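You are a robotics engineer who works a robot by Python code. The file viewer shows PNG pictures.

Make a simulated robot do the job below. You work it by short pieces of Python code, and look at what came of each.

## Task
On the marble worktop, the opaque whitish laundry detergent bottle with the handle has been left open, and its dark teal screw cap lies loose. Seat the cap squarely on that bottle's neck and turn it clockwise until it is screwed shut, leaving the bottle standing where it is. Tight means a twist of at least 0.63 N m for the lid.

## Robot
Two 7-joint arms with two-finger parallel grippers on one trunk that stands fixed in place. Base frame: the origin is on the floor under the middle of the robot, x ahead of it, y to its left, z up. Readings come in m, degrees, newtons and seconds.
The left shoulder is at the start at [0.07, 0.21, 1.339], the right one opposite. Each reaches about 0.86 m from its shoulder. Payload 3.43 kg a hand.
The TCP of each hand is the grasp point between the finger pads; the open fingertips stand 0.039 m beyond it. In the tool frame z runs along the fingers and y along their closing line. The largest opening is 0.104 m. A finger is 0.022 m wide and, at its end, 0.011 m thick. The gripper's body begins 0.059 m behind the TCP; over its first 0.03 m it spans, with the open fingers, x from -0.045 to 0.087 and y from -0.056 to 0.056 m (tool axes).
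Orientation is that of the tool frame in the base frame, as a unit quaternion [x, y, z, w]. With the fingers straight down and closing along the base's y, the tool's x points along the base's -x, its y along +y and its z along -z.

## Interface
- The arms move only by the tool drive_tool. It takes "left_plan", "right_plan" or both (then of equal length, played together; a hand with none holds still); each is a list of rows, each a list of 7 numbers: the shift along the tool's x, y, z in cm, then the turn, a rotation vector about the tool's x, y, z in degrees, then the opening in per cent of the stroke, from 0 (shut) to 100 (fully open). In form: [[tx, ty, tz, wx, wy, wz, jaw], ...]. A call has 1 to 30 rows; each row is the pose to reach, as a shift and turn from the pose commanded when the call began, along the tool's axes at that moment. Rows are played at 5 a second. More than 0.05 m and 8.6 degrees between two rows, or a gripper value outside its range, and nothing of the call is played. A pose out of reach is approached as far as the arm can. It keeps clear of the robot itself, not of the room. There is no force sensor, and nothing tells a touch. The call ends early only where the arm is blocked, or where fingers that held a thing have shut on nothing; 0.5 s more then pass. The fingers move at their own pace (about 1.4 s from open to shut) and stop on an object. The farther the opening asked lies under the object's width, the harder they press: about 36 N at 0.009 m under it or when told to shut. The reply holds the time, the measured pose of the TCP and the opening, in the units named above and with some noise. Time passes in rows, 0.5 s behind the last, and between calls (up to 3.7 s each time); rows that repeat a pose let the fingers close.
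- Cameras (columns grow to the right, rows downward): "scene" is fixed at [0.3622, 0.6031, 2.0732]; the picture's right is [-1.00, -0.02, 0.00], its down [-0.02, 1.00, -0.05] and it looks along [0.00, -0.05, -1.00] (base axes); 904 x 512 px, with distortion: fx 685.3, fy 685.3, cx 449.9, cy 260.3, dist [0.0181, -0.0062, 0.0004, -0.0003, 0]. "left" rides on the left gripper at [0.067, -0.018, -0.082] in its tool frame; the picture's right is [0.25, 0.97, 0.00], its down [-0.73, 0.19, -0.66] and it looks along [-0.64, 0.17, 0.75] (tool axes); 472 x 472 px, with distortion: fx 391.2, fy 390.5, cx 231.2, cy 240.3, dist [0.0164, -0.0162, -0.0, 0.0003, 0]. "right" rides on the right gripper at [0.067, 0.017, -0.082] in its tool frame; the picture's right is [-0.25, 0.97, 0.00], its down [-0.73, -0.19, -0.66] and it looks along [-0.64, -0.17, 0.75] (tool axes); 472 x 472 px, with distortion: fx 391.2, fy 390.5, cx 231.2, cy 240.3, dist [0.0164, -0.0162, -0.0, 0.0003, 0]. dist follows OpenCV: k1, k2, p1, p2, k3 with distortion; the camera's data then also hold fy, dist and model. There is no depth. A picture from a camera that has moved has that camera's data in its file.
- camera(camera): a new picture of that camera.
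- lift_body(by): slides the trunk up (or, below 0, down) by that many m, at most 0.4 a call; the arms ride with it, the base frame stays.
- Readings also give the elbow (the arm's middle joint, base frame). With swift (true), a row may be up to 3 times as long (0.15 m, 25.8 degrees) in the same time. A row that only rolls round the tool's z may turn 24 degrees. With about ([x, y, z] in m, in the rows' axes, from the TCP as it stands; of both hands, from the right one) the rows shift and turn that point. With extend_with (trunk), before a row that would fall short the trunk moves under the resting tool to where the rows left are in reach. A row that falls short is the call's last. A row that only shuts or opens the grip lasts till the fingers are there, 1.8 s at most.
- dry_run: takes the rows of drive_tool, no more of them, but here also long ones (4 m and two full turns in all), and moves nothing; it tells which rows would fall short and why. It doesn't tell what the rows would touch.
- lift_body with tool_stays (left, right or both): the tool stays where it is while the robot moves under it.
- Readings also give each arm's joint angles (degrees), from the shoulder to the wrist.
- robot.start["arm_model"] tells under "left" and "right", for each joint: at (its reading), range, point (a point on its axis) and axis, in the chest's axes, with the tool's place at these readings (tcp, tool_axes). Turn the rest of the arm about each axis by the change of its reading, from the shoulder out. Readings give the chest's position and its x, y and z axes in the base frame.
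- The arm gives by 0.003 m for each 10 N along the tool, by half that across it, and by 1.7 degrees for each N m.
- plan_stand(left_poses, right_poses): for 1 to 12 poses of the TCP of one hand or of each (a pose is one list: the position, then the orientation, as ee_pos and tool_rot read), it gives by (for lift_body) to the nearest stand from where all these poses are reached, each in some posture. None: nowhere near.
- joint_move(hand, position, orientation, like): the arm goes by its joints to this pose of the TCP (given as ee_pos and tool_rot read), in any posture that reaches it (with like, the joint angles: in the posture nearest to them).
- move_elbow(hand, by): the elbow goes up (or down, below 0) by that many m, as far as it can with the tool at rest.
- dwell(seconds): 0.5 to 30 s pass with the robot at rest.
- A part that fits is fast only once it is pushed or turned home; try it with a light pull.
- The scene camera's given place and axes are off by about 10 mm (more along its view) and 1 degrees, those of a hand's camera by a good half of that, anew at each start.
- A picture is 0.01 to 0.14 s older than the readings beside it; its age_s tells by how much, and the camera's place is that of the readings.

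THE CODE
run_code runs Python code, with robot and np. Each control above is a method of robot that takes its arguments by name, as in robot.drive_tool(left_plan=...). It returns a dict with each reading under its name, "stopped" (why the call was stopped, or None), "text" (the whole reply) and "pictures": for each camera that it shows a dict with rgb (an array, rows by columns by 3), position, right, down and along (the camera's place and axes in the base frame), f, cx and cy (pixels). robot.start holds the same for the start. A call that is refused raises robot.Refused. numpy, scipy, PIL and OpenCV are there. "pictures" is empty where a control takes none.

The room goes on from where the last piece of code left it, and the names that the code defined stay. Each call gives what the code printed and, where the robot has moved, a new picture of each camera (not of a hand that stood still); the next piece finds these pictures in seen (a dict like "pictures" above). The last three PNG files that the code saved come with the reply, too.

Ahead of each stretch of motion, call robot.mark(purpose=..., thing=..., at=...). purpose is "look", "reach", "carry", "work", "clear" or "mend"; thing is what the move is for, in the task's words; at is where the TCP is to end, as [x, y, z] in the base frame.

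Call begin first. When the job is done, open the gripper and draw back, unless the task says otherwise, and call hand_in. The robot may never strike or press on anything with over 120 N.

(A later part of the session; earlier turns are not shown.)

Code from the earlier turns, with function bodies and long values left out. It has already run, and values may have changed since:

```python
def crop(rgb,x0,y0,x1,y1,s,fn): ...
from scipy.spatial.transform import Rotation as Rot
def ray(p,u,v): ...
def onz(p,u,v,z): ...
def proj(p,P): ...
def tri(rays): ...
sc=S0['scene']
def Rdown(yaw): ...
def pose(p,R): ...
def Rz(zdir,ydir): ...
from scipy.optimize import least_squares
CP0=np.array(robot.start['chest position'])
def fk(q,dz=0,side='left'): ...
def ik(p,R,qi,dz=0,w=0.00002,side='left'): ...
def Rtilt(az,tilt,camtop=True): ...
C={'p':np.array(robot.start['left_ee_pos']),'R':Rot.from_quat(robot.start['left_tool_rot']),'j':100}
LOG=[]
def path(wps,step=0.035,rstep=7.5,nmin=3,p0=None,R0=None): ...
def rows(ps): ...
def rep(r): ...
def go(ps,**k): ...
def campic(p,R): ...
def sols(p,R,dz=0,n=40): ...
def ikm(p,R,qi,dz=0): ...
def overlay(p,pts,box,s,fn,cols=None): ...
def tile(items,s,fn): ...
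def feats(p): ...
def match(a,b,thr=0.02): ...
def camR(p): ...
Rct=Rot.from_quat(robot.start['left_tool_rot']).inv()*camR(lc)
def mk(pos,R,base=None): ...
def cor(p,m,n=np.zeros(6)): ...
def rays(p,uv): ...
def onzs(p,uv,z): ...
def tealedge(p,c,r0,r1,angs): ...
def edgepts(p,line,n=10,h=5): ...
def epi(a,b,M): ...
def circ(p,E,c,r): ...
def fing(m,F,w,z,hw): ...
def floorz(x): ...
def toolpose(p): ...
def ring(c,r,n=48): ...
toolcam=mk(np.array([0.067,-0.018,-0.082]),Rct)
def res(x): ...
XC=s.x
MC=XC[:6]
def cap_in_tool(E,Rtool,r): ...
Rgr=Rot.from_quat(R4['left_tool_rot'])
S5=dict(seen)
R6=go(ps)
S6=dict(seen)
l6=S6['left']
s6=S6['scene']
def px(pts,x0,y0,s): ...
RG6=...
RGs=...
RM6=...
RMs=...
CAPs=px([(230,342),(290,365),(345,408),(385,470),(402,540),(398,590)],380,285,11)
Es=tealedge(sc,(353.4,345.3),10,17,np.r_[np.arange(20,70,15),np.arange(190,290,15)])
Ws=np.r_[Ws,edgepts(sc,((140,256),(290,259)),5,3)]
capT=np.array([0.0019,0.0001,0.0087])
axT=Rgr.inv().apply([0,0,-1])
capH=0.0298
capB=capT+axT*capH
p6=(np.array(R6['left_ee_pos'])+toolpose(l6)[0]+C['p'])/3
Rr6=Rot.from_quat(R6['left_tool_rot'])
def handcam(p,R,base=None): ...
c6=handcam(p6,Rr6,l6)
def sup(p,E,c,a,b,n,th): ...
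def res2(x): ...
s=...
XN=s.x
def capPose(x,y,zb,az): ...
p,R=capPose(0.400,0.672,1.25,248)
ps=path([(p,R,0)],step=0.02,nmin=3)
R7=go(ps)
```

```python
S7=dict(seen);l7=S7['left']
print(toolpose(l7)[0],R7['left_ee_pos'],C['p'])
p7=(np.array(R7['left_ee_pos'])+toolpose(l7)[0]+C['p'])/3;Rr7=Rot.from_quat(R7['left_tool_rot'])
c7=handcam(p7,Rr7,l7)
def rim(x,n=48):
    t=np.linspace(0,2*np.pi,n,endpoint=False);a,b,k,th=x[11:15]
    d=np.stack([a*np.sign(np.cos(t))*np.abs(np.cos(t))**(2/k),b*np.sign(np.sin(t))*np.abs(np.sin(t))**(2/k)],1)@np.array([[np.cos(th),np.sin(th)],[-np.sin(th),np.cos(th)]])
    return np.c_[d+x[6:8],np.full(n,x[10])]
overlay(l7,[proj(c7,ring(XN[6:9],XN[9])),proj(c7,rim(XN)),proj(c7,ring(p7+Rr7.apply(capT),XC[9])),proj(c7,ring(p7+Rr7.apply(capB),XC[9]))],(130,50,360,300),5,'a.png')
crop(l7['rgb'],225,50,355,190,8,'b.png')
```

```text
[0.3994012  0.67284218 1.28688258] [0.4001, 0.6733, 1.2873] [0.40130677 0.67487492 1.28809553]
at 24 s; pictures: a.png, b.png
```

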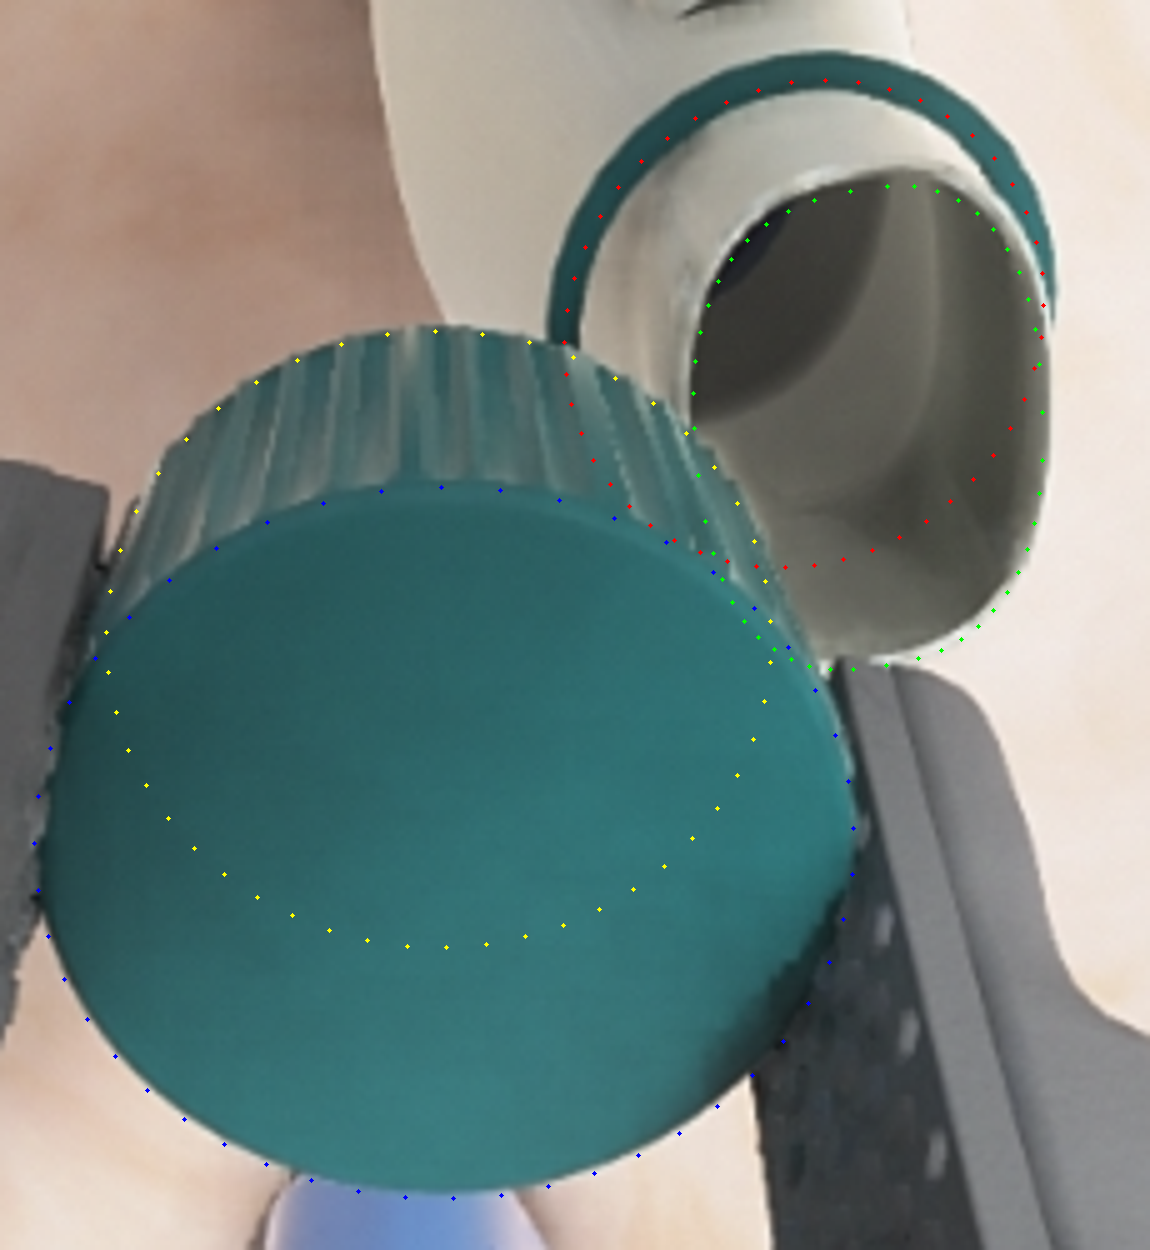

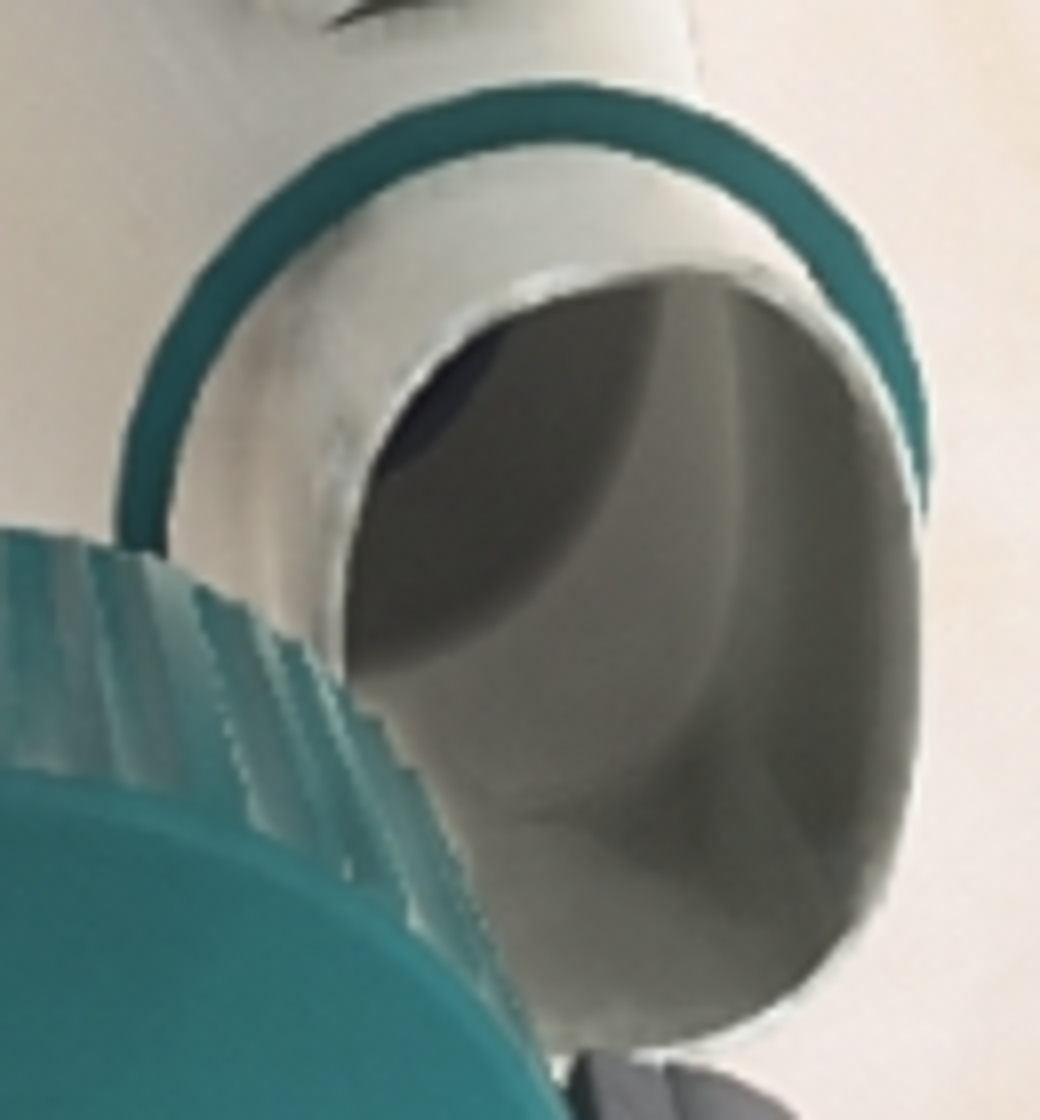

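```python
RG7=px([(142,520),(160,410),(215,305),(300,215),(400,147),(480,120),(560,112),(640,125),(720,160),(800,228),(870,325)],225,50,8)
RM7=px([(345,650),(348,560),(372,460),(430,375),(510,318),(600,288),(690,276),(800,990),(720,1035),(640,1050)],225,50,8)
cc6=handcam(LOG[-2][0]['p'],Rr6,l6);cc7=handcam(C['p'],Rr7,l7)
for cams in ([(cc6,RG6,RM6)],[(cc7,RG7,RM7)],[(cc6,RG6,RM6),(cc7,RG7,RM7)]):
    k=least_squares(lambda x:np.concatenate([np.r_[circ(c,G,x,XN[9]),sup(c,M,x+[0,0,.030],*XN[11:15])] for c,G,M in cams]),XN[6:9],x_scale=1e-3)
    print(k.x.round(4),k.fun.std().round(2))
# cap in hand: top arcs and bottom arc
def capfit(l,show=None):
    a=np.asarray(l['rgb']).astype(float)
    Et=tealedge(l,(219,217),64,84,np.arange(50,160,8))
    return Et
Et=capfit(S5['left'])
Et=np.r_[Et,px([(440,479),(325,495),(215,540),(560,492),(665,535)],130,50,5)]
Eb=px([(430,324),(340,338),(255,376),(530,336),(615,371)],130,50,5)
tc=cor(toolcam,MC)
def f(x):
    R=Rot.from_rotvec([x[3],x[4],0])*Rgr;w=mk(R.apply(tc['position']),R*camR(tc));c=R.apply(x[:3])
    return np.r_[circ(w,Et,c,XC[9]),circ(w,Eb,c-[0,0,capH],XC[9]+.0002),x[3:]/.05]
k=least_squares(f,np.r_[capT,0,0],x_scale=1e-3,loss='soft_l1');print(k.x.round(4),np.degrees(k.x[3:]),k.fun.round(1))
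```

```text
[0.3657 0.6679 1.1974] 0.3
[0.366  0.6678 1.1969] 0.4
[0.366  0.6676 1.1978] 0.48
[0.0019 0.0001 0.0095 0.0035 0.0089] [0.20054689 0.51097582] [ 0.2  0.2  0.2  0.5  0.2 -0.3 -0.5 -0.3 -0.4 -0.2 -0.  -0.  -0.3  2.8 -0.1 -0.1  0.1  0.2 -0.  -0.   0.1  0.2 -0.2 -0.4  0.1  0.2]
at 24 s; pictures: none, as the robot has not moved
```

```python
capT=np.array([0.002,0.0001,0.0092]);capB=capT+axT*capH
NX,NY=0.366,0.6677
seq=[(0.391,0.671,1.25,252),(0.378,0.669,1.247,258),(0.369,0.668,1.243,262),(NX,NY,1.238,264),(NX,NY,1.233,264),(NX,NY,1.228,264),(NX,NY,1.223,264),(NX,NY,1.219,264)]
ps=[(*capPose(*a),0) for a in seq]
t=robot.dry_run(left_plan=rows(ps))['text'];print(t)
assert 'every row' in t
robot.mark(purpose='carry',thing='dark teal screw cap',at=[float(x) for x in ps[-1][0]])
R8=go(ps)
```

```text
every row is in reach
t 26.6 stopped None pos [0.3654 0.6702 1.2588] err mm [-1.1 -0.8  1.2] rot err [-0.09  0.16 -0.35] w 0.0452 q [-39.3, 120.4, -0.5, 55.2, -70.5, 51.6, 156.0] elbow [0.2066, 0.5133, 1.5582] chest [0.0052, 0.0055, 1.4402]
at 27 s; pictures: scene, left
```

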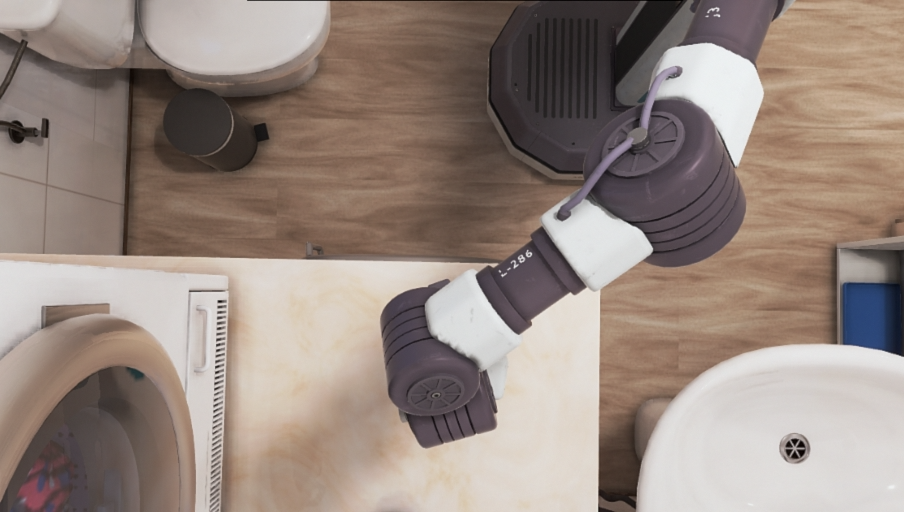

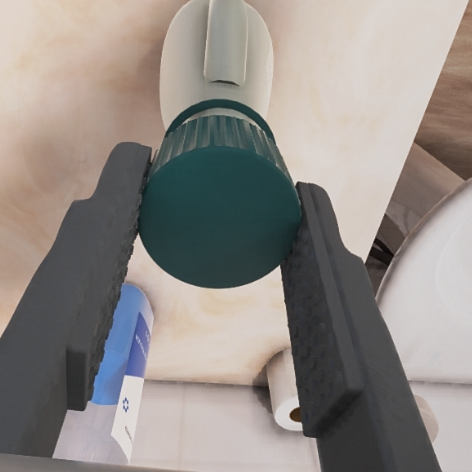

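```python
S8=dict(seen);l8=S8['left']
print(toolpose(l8)[0]-C['p'],R8['text'])
for c,r in LOG: print((fk(np.array(r['left_joint angles']),r['chest position'][2]-CP0[2])[0]-c['p']).round(4),r['chest position'],r['trunk travel left (down, up)'],r['chest axes'][2])
Rr8=Rot.from_quat(R8['left_tool_rot']);c8=handcam(C['p'],Rr8,l8)
overlay(l8,[proj(c8,ring([NX,NY,1.1972],XN[9])),[],proj(c8,ring(C['p']+Rr8.apply(capT),XC[9])),proj(c8,ring(C['p']+Rr8.apply(capB),XC[9]))],(135,70,305,190),8,'a.png')
```

```text
[-0.0015578 -0.0013841  0.0008023] t: 26.6
left_ee_pos: [0.3654, 0.6702, 1.2588]
left_tool_rot: [-0.665, 0.743, -0.052, -0.06]
left_gripper_width: 0.0452
left_joint angles: [-39.3, 120.4, -0.5, 55.2, -70.5, 51.6, 156.0]
left_elbow: [0.2066, 0.5133, 1.5582]
right_ee_pos: [0.4464, 0.0067, 1.4933]
right_tool_rot: [0.0, 1.0, -0.001, -0.001]
right_gripper_width: 0.1039
right_joint angles: [158.1, -2.9, -133.6, 90.3, -38.8, 67.6, -171.8]
right_elbow: [0.2207, -0.1671, 1.7592]
left joints allow a turn about the tool's z of: [360.0, -20.0]
trunk travel left (down, up): [-0.934, 0.006]
chest position: [0.0052, 0.0055, 1.4402]
chest axes: [[1.0, 0.0, -0.0032], [0.0, 1.0, -0.0027], [0.0032, 0.0027, 1.0]]
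[-0.0032 -0.0033  0.0036] [0.0041, 0.0027, 1.3385] [-0.834, 0.106] [0.0035, 0.0025, 1.0]
[-0.0039 -0.0047  0.0045] [0.0047, 0.0033, 1.0791] [-0.574, 0.366] [0.0036, 0.0024, 1.0]
[-0.0042 -0.0056  0.0049] [0.0049, 0.0035, 1.0791] [-0.574, 0.366] [0.0038, 0.0026, 1.0]
[-0.0048 -0.0049  0.003 ] [0.0051, 0.004, 1.4386] [-0.934, 0.006] [0.0034, 0.0027, 1.0]
[-0.0043 -0.0058  0.0039] [0.005, 0.0042, 1.4386] [-0.934, 0.006] [0.0033, 0.0028, 1.0]
[-0.0043 -0.0054  0.0041] [0.0052, 0.0055, 1.4402] [-0.934, 0.006] [0.0032, 0.0027, 1.0]
at 27 s; pictures: a.png
```

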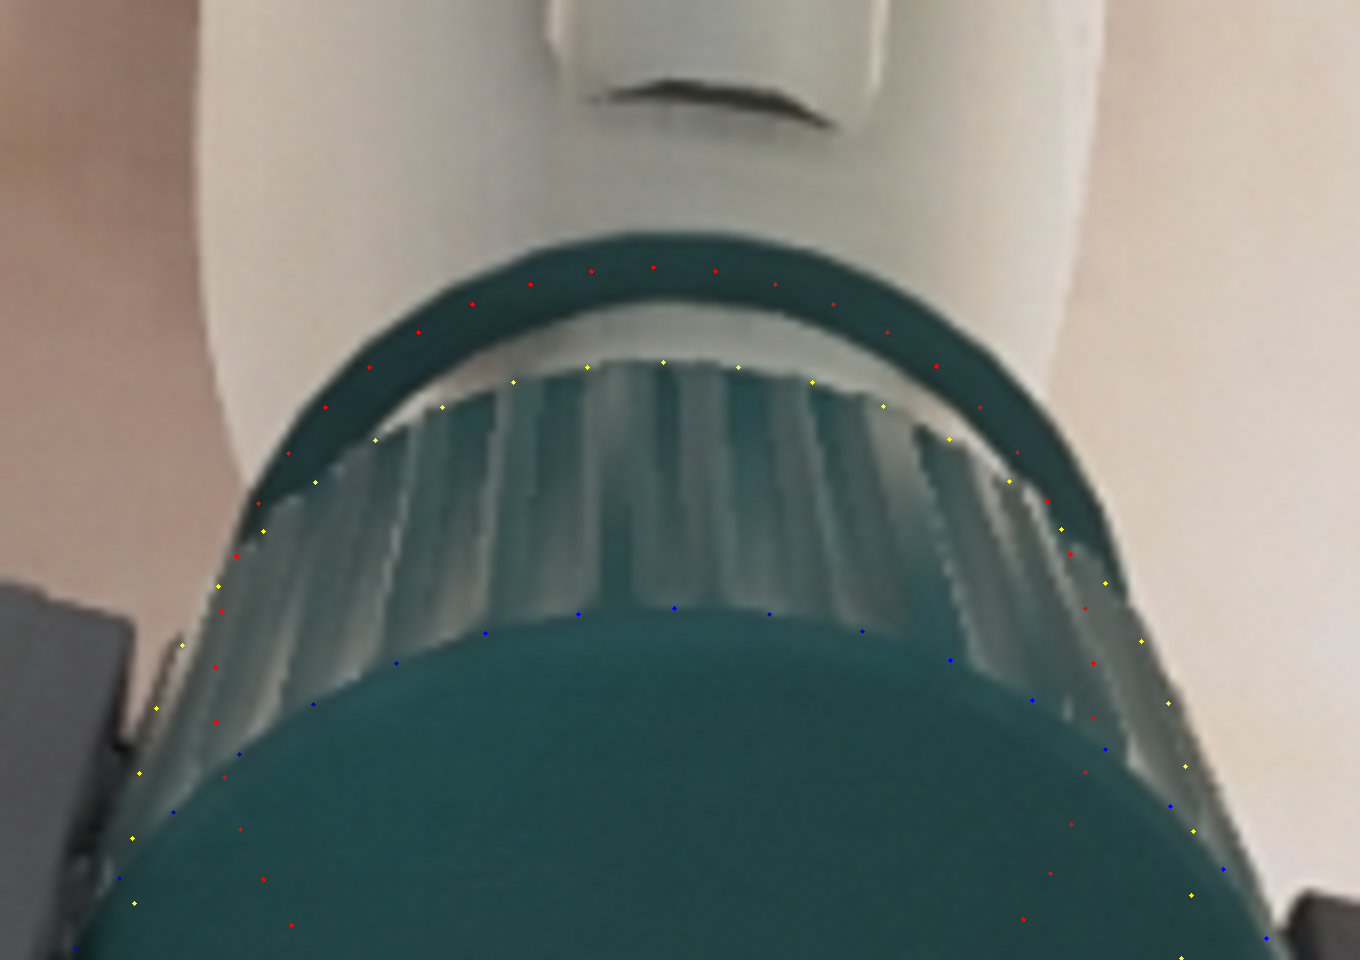

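```python
NX=0.3652
def defl(r,l=None):
    p,R,_=fk(np.array(r['left_joint angles']),0.1)
    print('fk err mm',((p-C['p'])*1000-[-4.3,-5.5,4]).round(1),'fk rot',np.degrees((R*C['R'].inv()).as_rotvec()).round(2))
ps=[(*capPose(NX,NY,z,264),0) for z in (1.215,1.210,1.205,1.201)]
robot.mark(purpose='carry',thing='dark teal screw cap',at=[float(x) for x in ps[-1][0]])
defl(R8);R9=go(ps);defl(R9)
```

```text
fk err mm [ 0.   0.1 -1.5] fk rot [ 0.09  0.   -0.34]
t 27.8 stopped None pos [0.3639 0.6693 1.241 ] err mm [-1.8 -1.7  1.4] rot err [ 0.15  0.06 -0.35] w 0.0452 q [-40.3, 118.6, 1.3, 56.4, -69.0, 49.0, 157.5] elbow [0.2032, 0.5225, 1.5488] chest [0.0039, 0.0031, 1.4393]
fk err mm [ 0.4  0.5 -1. ] fk rot [ 0.25 -0.08 -0.35]
at 28 s; pictures: scene, left
```

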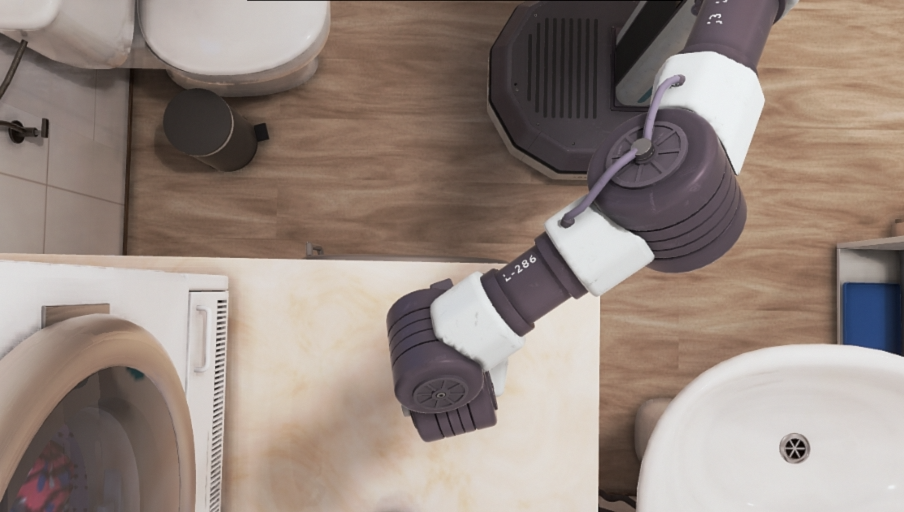

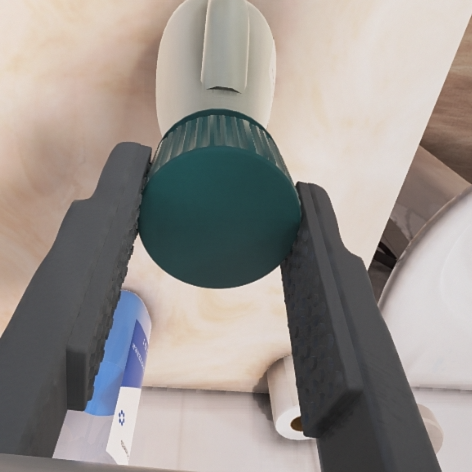

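```python
S9=dict(seen);l9=S9['left']
print(toolpose(l9)[0]-C['p'])
Rr9=Rot.from_quat(R9['left_tool_rot']);c9=handcam(C['p'],Rr9,l9)
def bright(l,g=0.6):
    d=dict(l);d['rgb']=(255*(np.asarray(l['rgb'])/255.)**g).astype(np.uint8);return d
overlay(bright(l9),[proj(c9,ring([NX,NY,1.1972],XN[9])),[],proj(c9,ring(C['p']+Rr9.apply(capT),XC[9])),proj(c9,ring(C['p']+Rr9.apply(capB),XC[9]))],(135,70,305,190),8,'a.png')
```

```text
[-0.00272127 -0.00148321  0.00035138]
at 28 s; pictures: a.png
```

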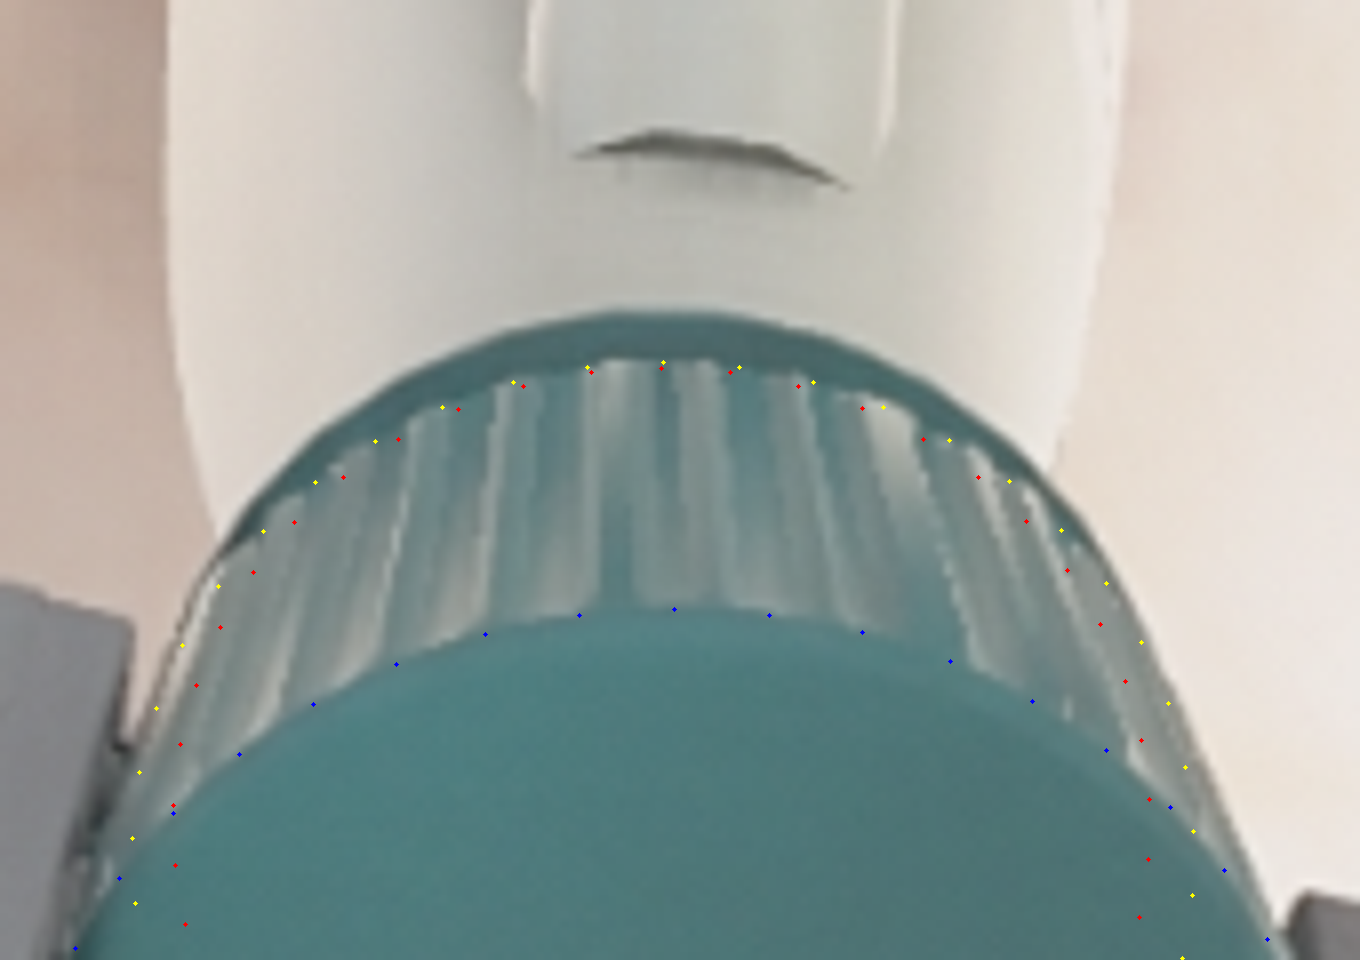

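```python
ps=[(*capPose(NX,NY,z,264),0) for z in (1.198,1.195)]
robot.mark(purpose='work',thing='dark teal screw cap',at=[float(x) for x in ps[-1][0]])
R10=go(ps);defl(R10);print(R10['chest axes'])
```

```text
t 28.7 stopped None pos [0.3642 0.6696 1.2417] err mm [-1.5 -1.4  8.1] rot err [ 0.3  -0.08 -0.01] w 0.0452 q [-40.8, 118.6, 1.7, 56.2, -68.9, 48.9, 157.9] elbow [0.2048, 0.5208, 1.5495] chest [0.0029, 0.0031, 1.44]
fk err mm [1.4 0.7 3.7] fk rot [ 0.35 -0.01 -0.04]
[[1.0, 0.0001, -0.0016], [-0.0001, 1.0, -0.0011], [0.0016, 0.0011, 1.0]]
at 29 s; pictures: scene
```

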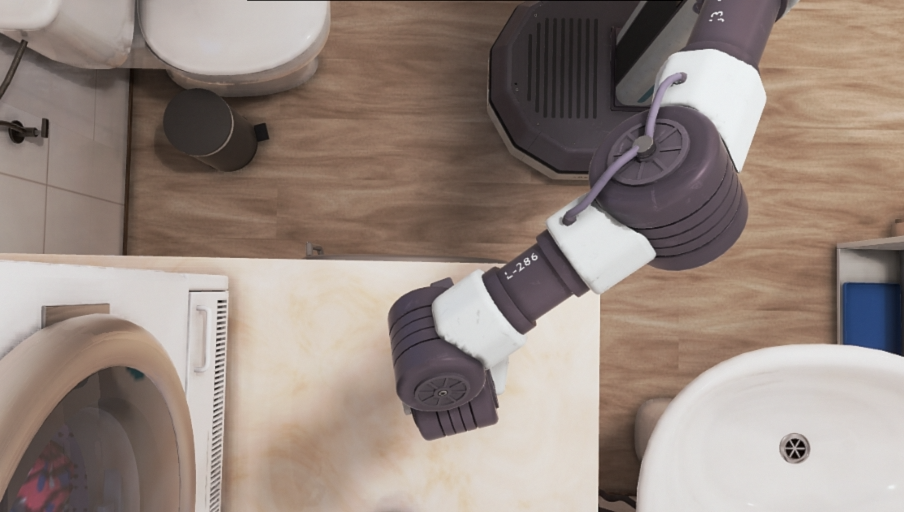

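```python
AZ=264;ZB=1.195
def turn(d,zb=None,step=8.0,hold=0):
    global AZ,ZB
    zb=ZB if zb is None else zb
    n=max(1,int(np.ceil(abs(d)/step)))
    ps=[(*capPose(NX,NY,ZB+(zb-ZB)*i/n,AZ-d*i/n),0) for i in range(1,n+1)];ps+=[ps[-1]]*hold
    t=robot.dry_run(left_plan=rows(ps))['text']
    assert 'every row' in t,t
    robot.mark(purpose='work',thing='dark teal screw cap',at=[float(x) for x in ps[-1][0]])
    r=go(ps);AZ-=d;ZB=zb;defl(r);print('turned',264-AZ,'chest tilt',r['chest axes'][2],r['chest axes'][0]);return r
R11=turn(48)
```

```text
t 30.3 stopped None pos [0.3662 0.6661 1.2416] err mm [-1.8 -3.4  8. ] rot err [0.28 0.02 0.2 ] w 0.0452 q [-43.4, 126.2, -9.7, 60.6, -56.2, 54.0, 121.5] elbow [0.2342, 0.4983, 1.5675] chest [0.002, 0.0007, 1.4394]
fk err mm [2.  1.9 3.2] fk rot [ 0.32 -0.19  0.25]
turned 48 chest tilt [0.0017, 0.0007, 1.0] [1.0, 0.0001, -0.0017]
at 30 s; pictures: scene, left
```

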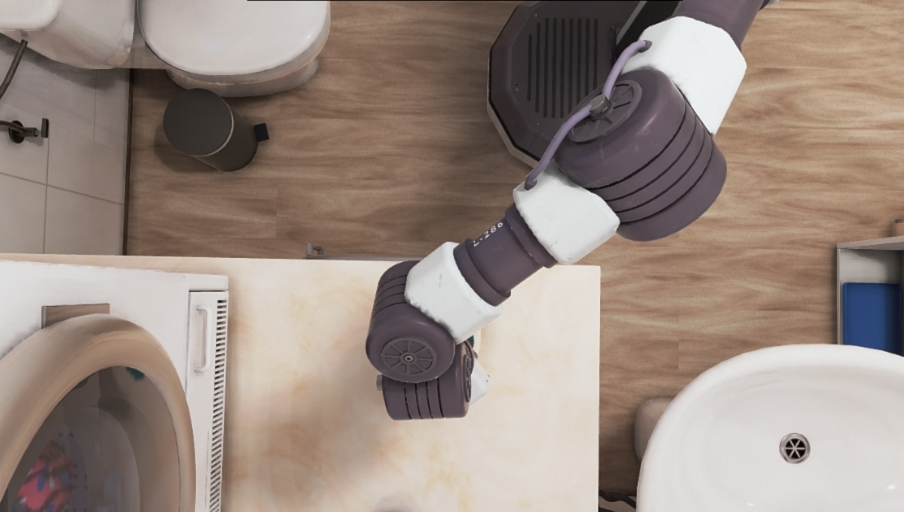

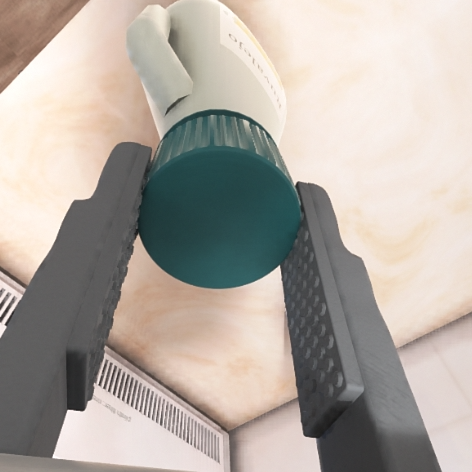

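```python
S11=dict(seen);l11=S11['left']
sl1=tri([ray(cor(l6,MC),*px([(272,210)],290,20,7)[0]),ray(cor(l9,MC),*px([(570,157)],135,70,8)[0])])
sl2=tri([ray(cor(l6,MC),*px([(447,147)],290,20,7)[0]),ray(cor(l9,MC),*px([(852,189)],135,70,8)[0])])
print(sl1,sl2)
csn=cor(sc,XN[:6])
OUT=px([(515,520),(520,400),(545,290),(600,190),(680,135),(960,150),(1040,215),(1085,320),(1100,450),(1100,560),(1090,700),(1050,820),(960,905),(810,935),(680,915),(560,800),(522,680)],380,285,11)
def showb(l,fn='a.png'):
    c=cor(l,MC)
    overlay(l,[proj(c,[sl1[0],sl2[0]]),proj(c,onzs(csn,OUT,1.05)),proj(c,onzs(csn,OUT,1.10))],(60,0,380,300),4,fn)
showb(l11);showb(l9,'b.png')
```

```text
(array([0.36962062, 0.64201583, 1.17372836]), [np.float64(3.4282737133781316e-05), np.float64(3.4282737133625476e-05)]) (array([0.35570933, 0.64317704, 1.16619292]), [np.float64(8.70019338525238e-05), np.float64(8.700193385222472e-05)])
at 30 s; pictures: a.png, b.png
```

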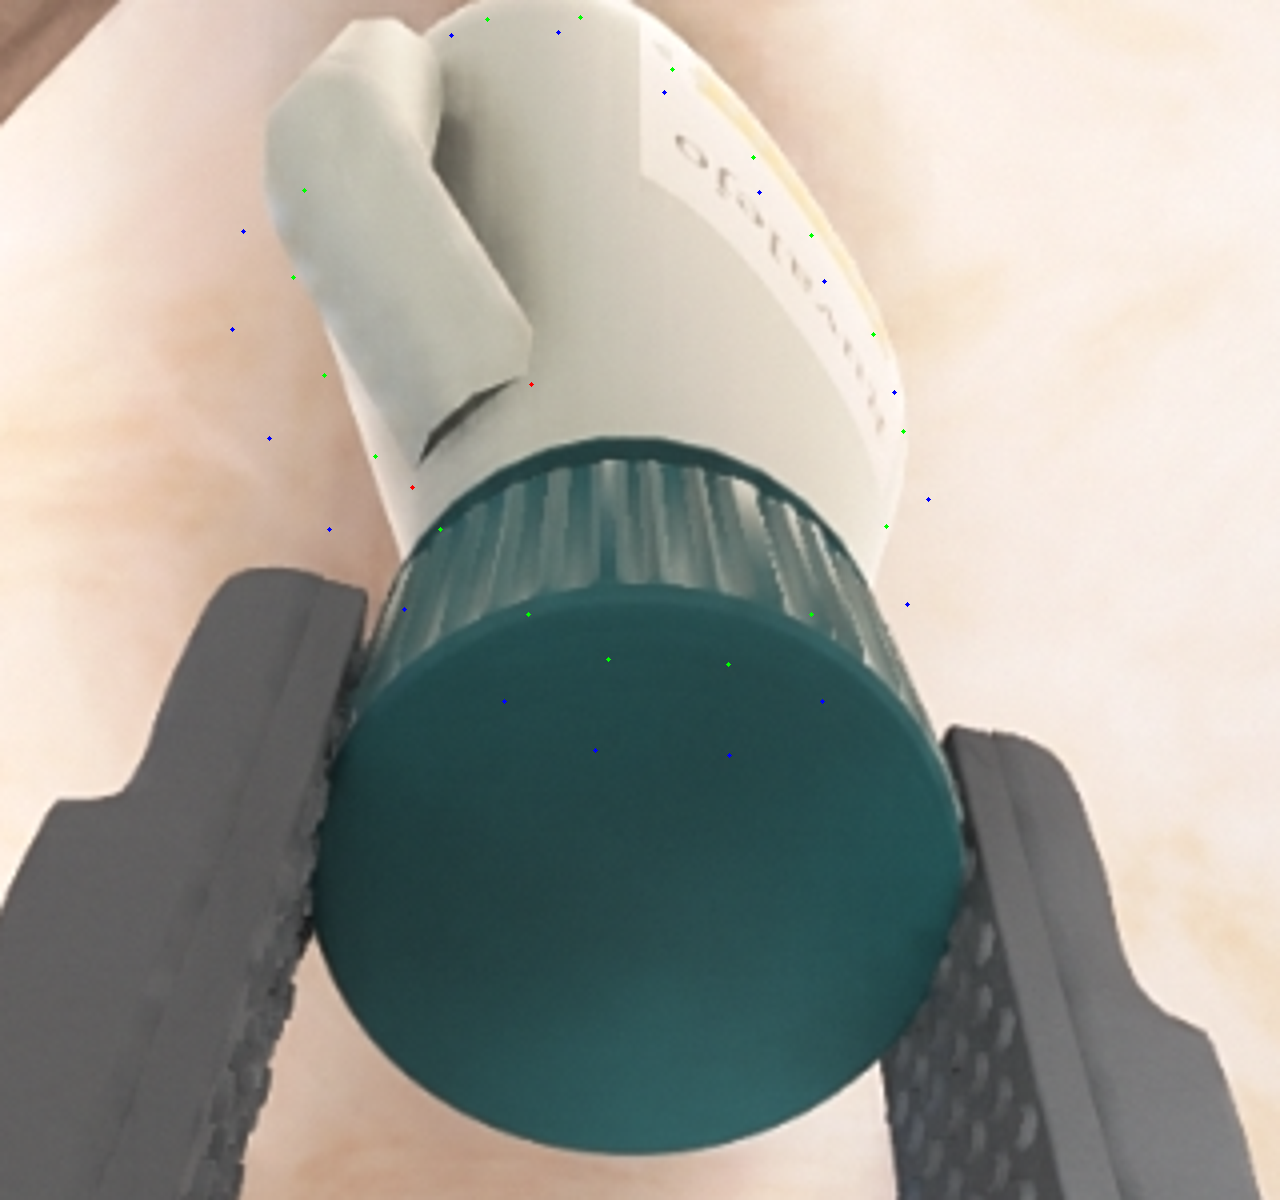

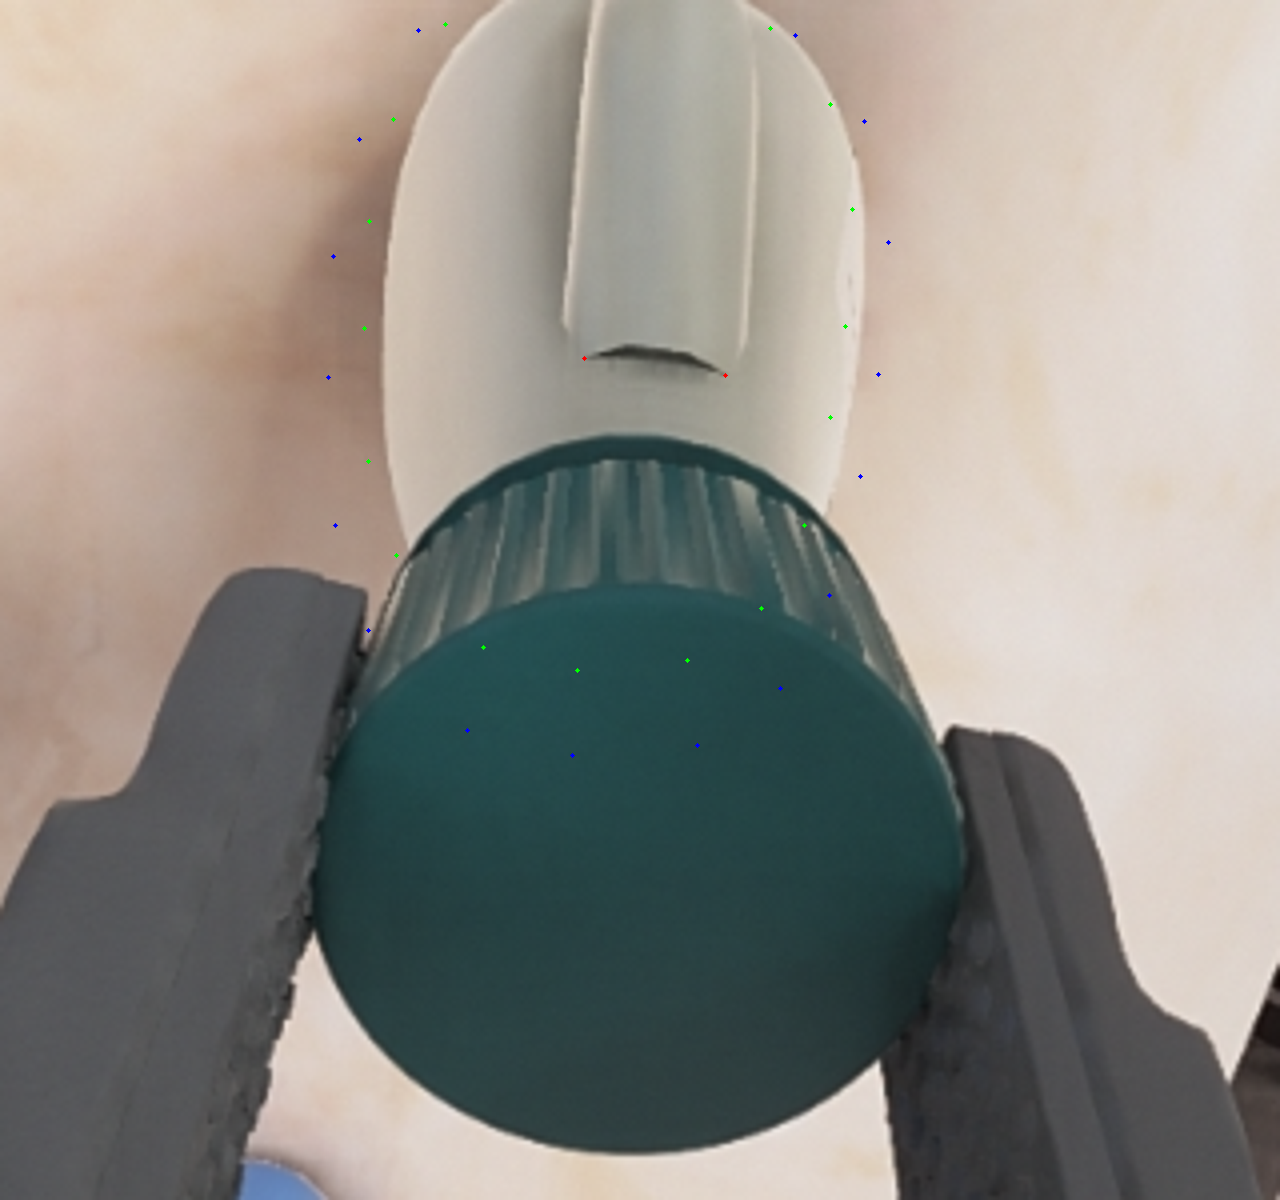

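```python
R12=turn(168,zb=1.194)
l12=robot.camera(camera='left')['pictures']['left'];showb(l12)
```

```text
t 34.9 stopped None pos [0.3602 0.6627 1.2392] err mm [-2.7 -2.6  6.6] rot err [0.29 0.21 0.12] w 0.0452 q [-28.5, 137.3, -42.6, 90.6, -6.4, 30.6, -13.1] elbow [0.206, 0.4637, 1.6475] chest [0.0028, 0.0016, 1.4404]
fk err mm [0.7 1.4 3. ] fk rot [0.4  0.13 0.17]
turned 216 chest tilt [0.0017, 0.0009, 1.0] [1.0, -0.0001, -0.0017]
at 35 s; pictures: scene, left, a.png
```

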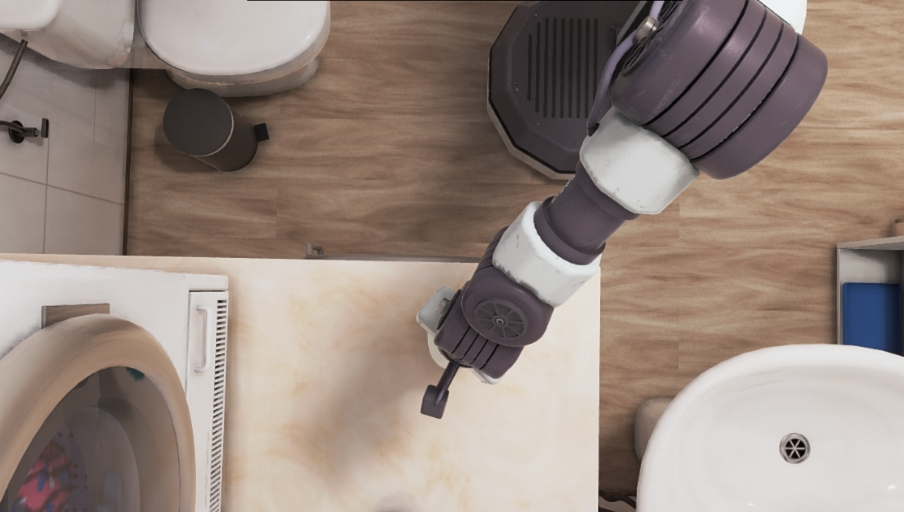

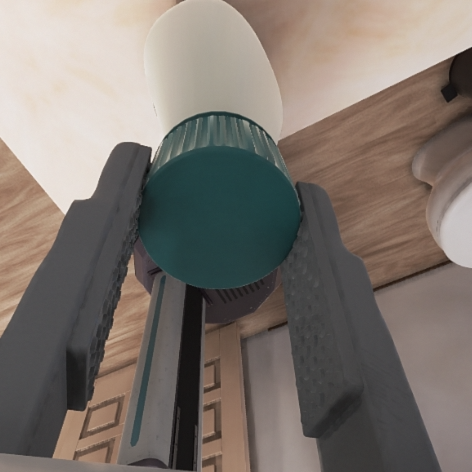

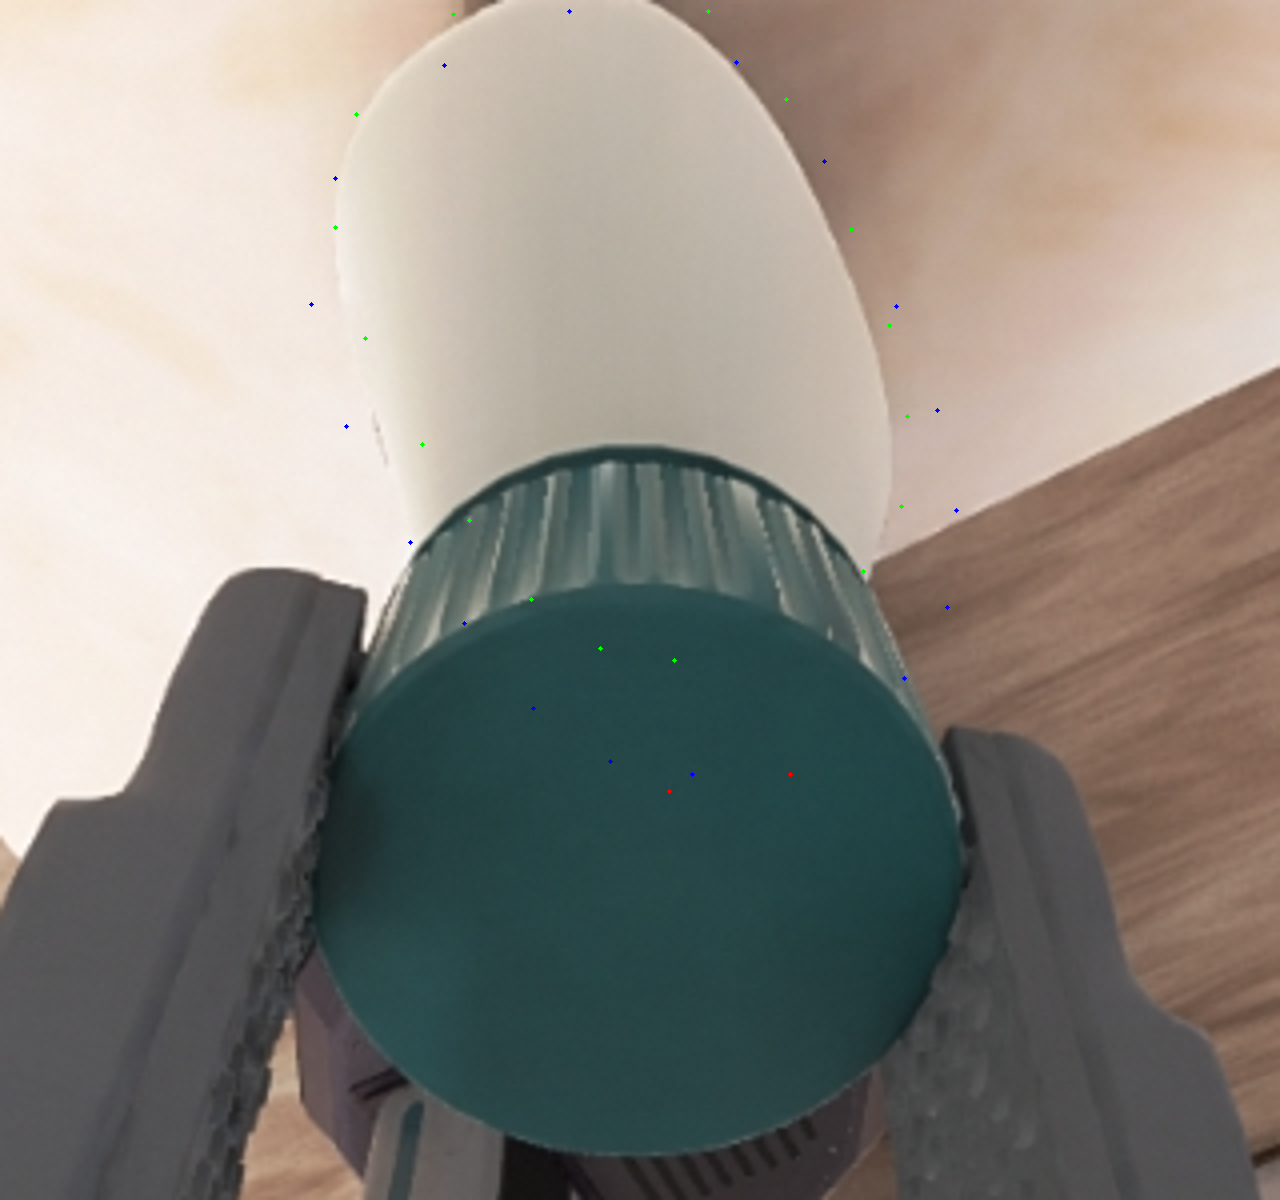

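```python
R13=turn(56,zb=1.192)
l13=robot.camera(camera='left')['pictures']['left'];showb(l13)
```

```text
t 36.7 stopped None pos [0.3608 0.6645 1.2386] err mm [-1.1 -3.8  8. ] rot err [ 0.36 -0.22  0.33] w 0.0452 q [-32.1, 136.5, -51.1, 85.0, 14.6, 38.4, -60.9] elbow [0.2124, 0.4701, 1.6327] chest [0.0024, 0.0, 1.4397]
fk err mm [1.2 0.4 4.8] fk rot [ 0.43 -0.45  0.37]
turned 272 chest tilt [0.0018, 0.0005, 1.0] [1.0, 0.0, -0.0018]
at 37 s; pictures: scene, left, a.png
```

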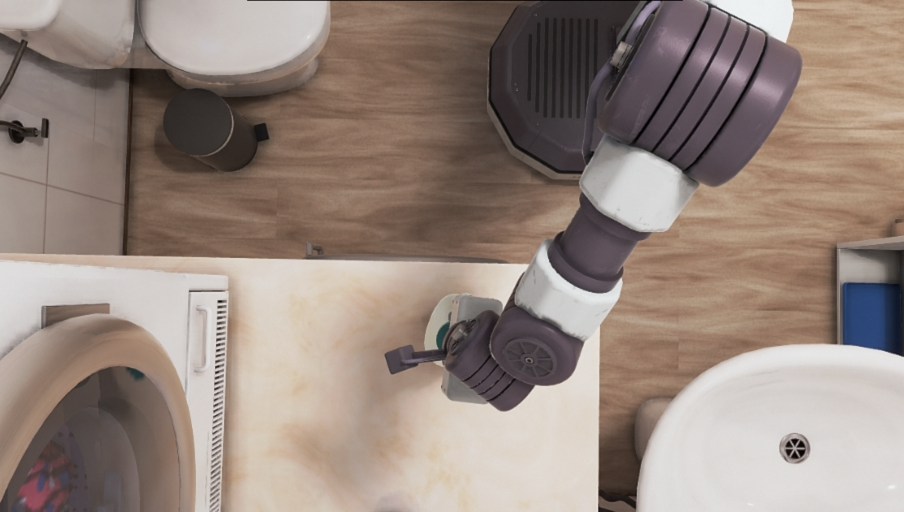

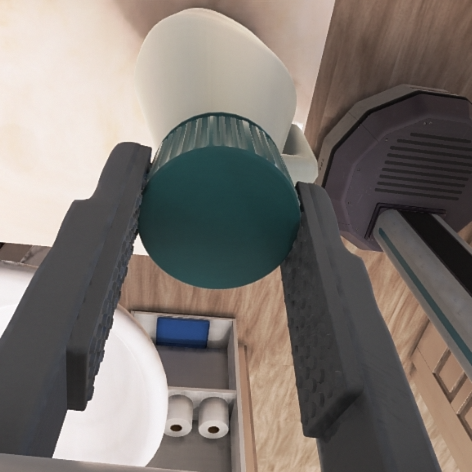

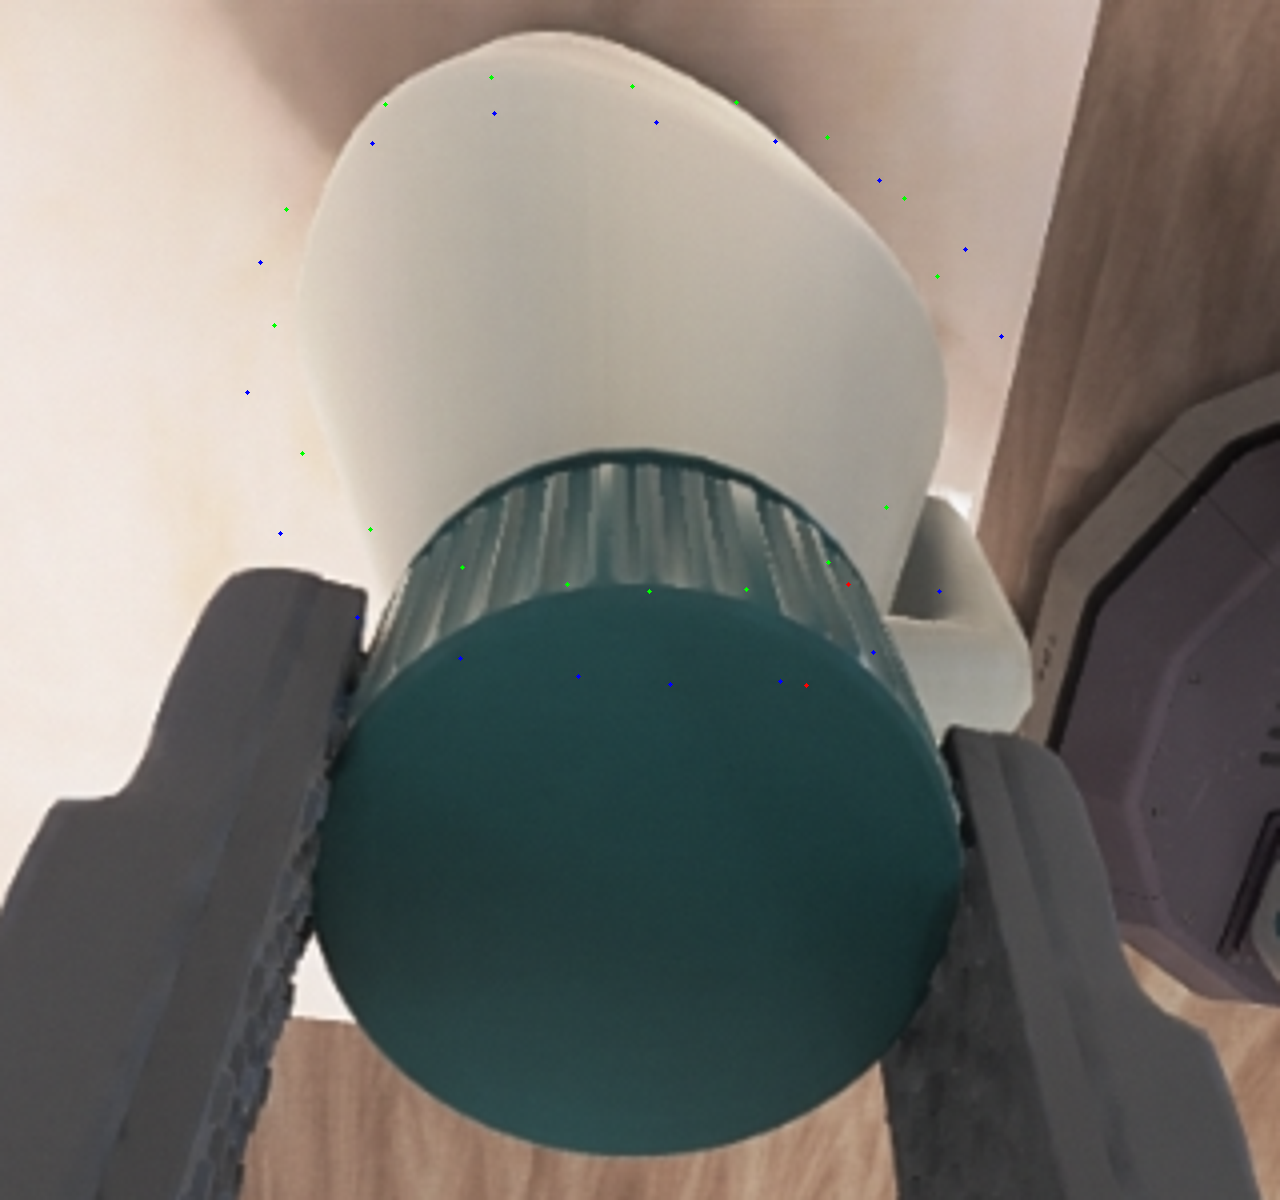

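```python
S13=dict(seen);s13=robot.camera(camera='scene')['pictures']['scene']
o=proj(csn,onzs(csn,OUT,1.05))
overlay(s13,[o],(400,275,510,390),9,'a.png')
overlay(sc,[o],(400,275,510,390),9,'b.png')
```

```text
at 37 s; pictures: a.png, b.png
```

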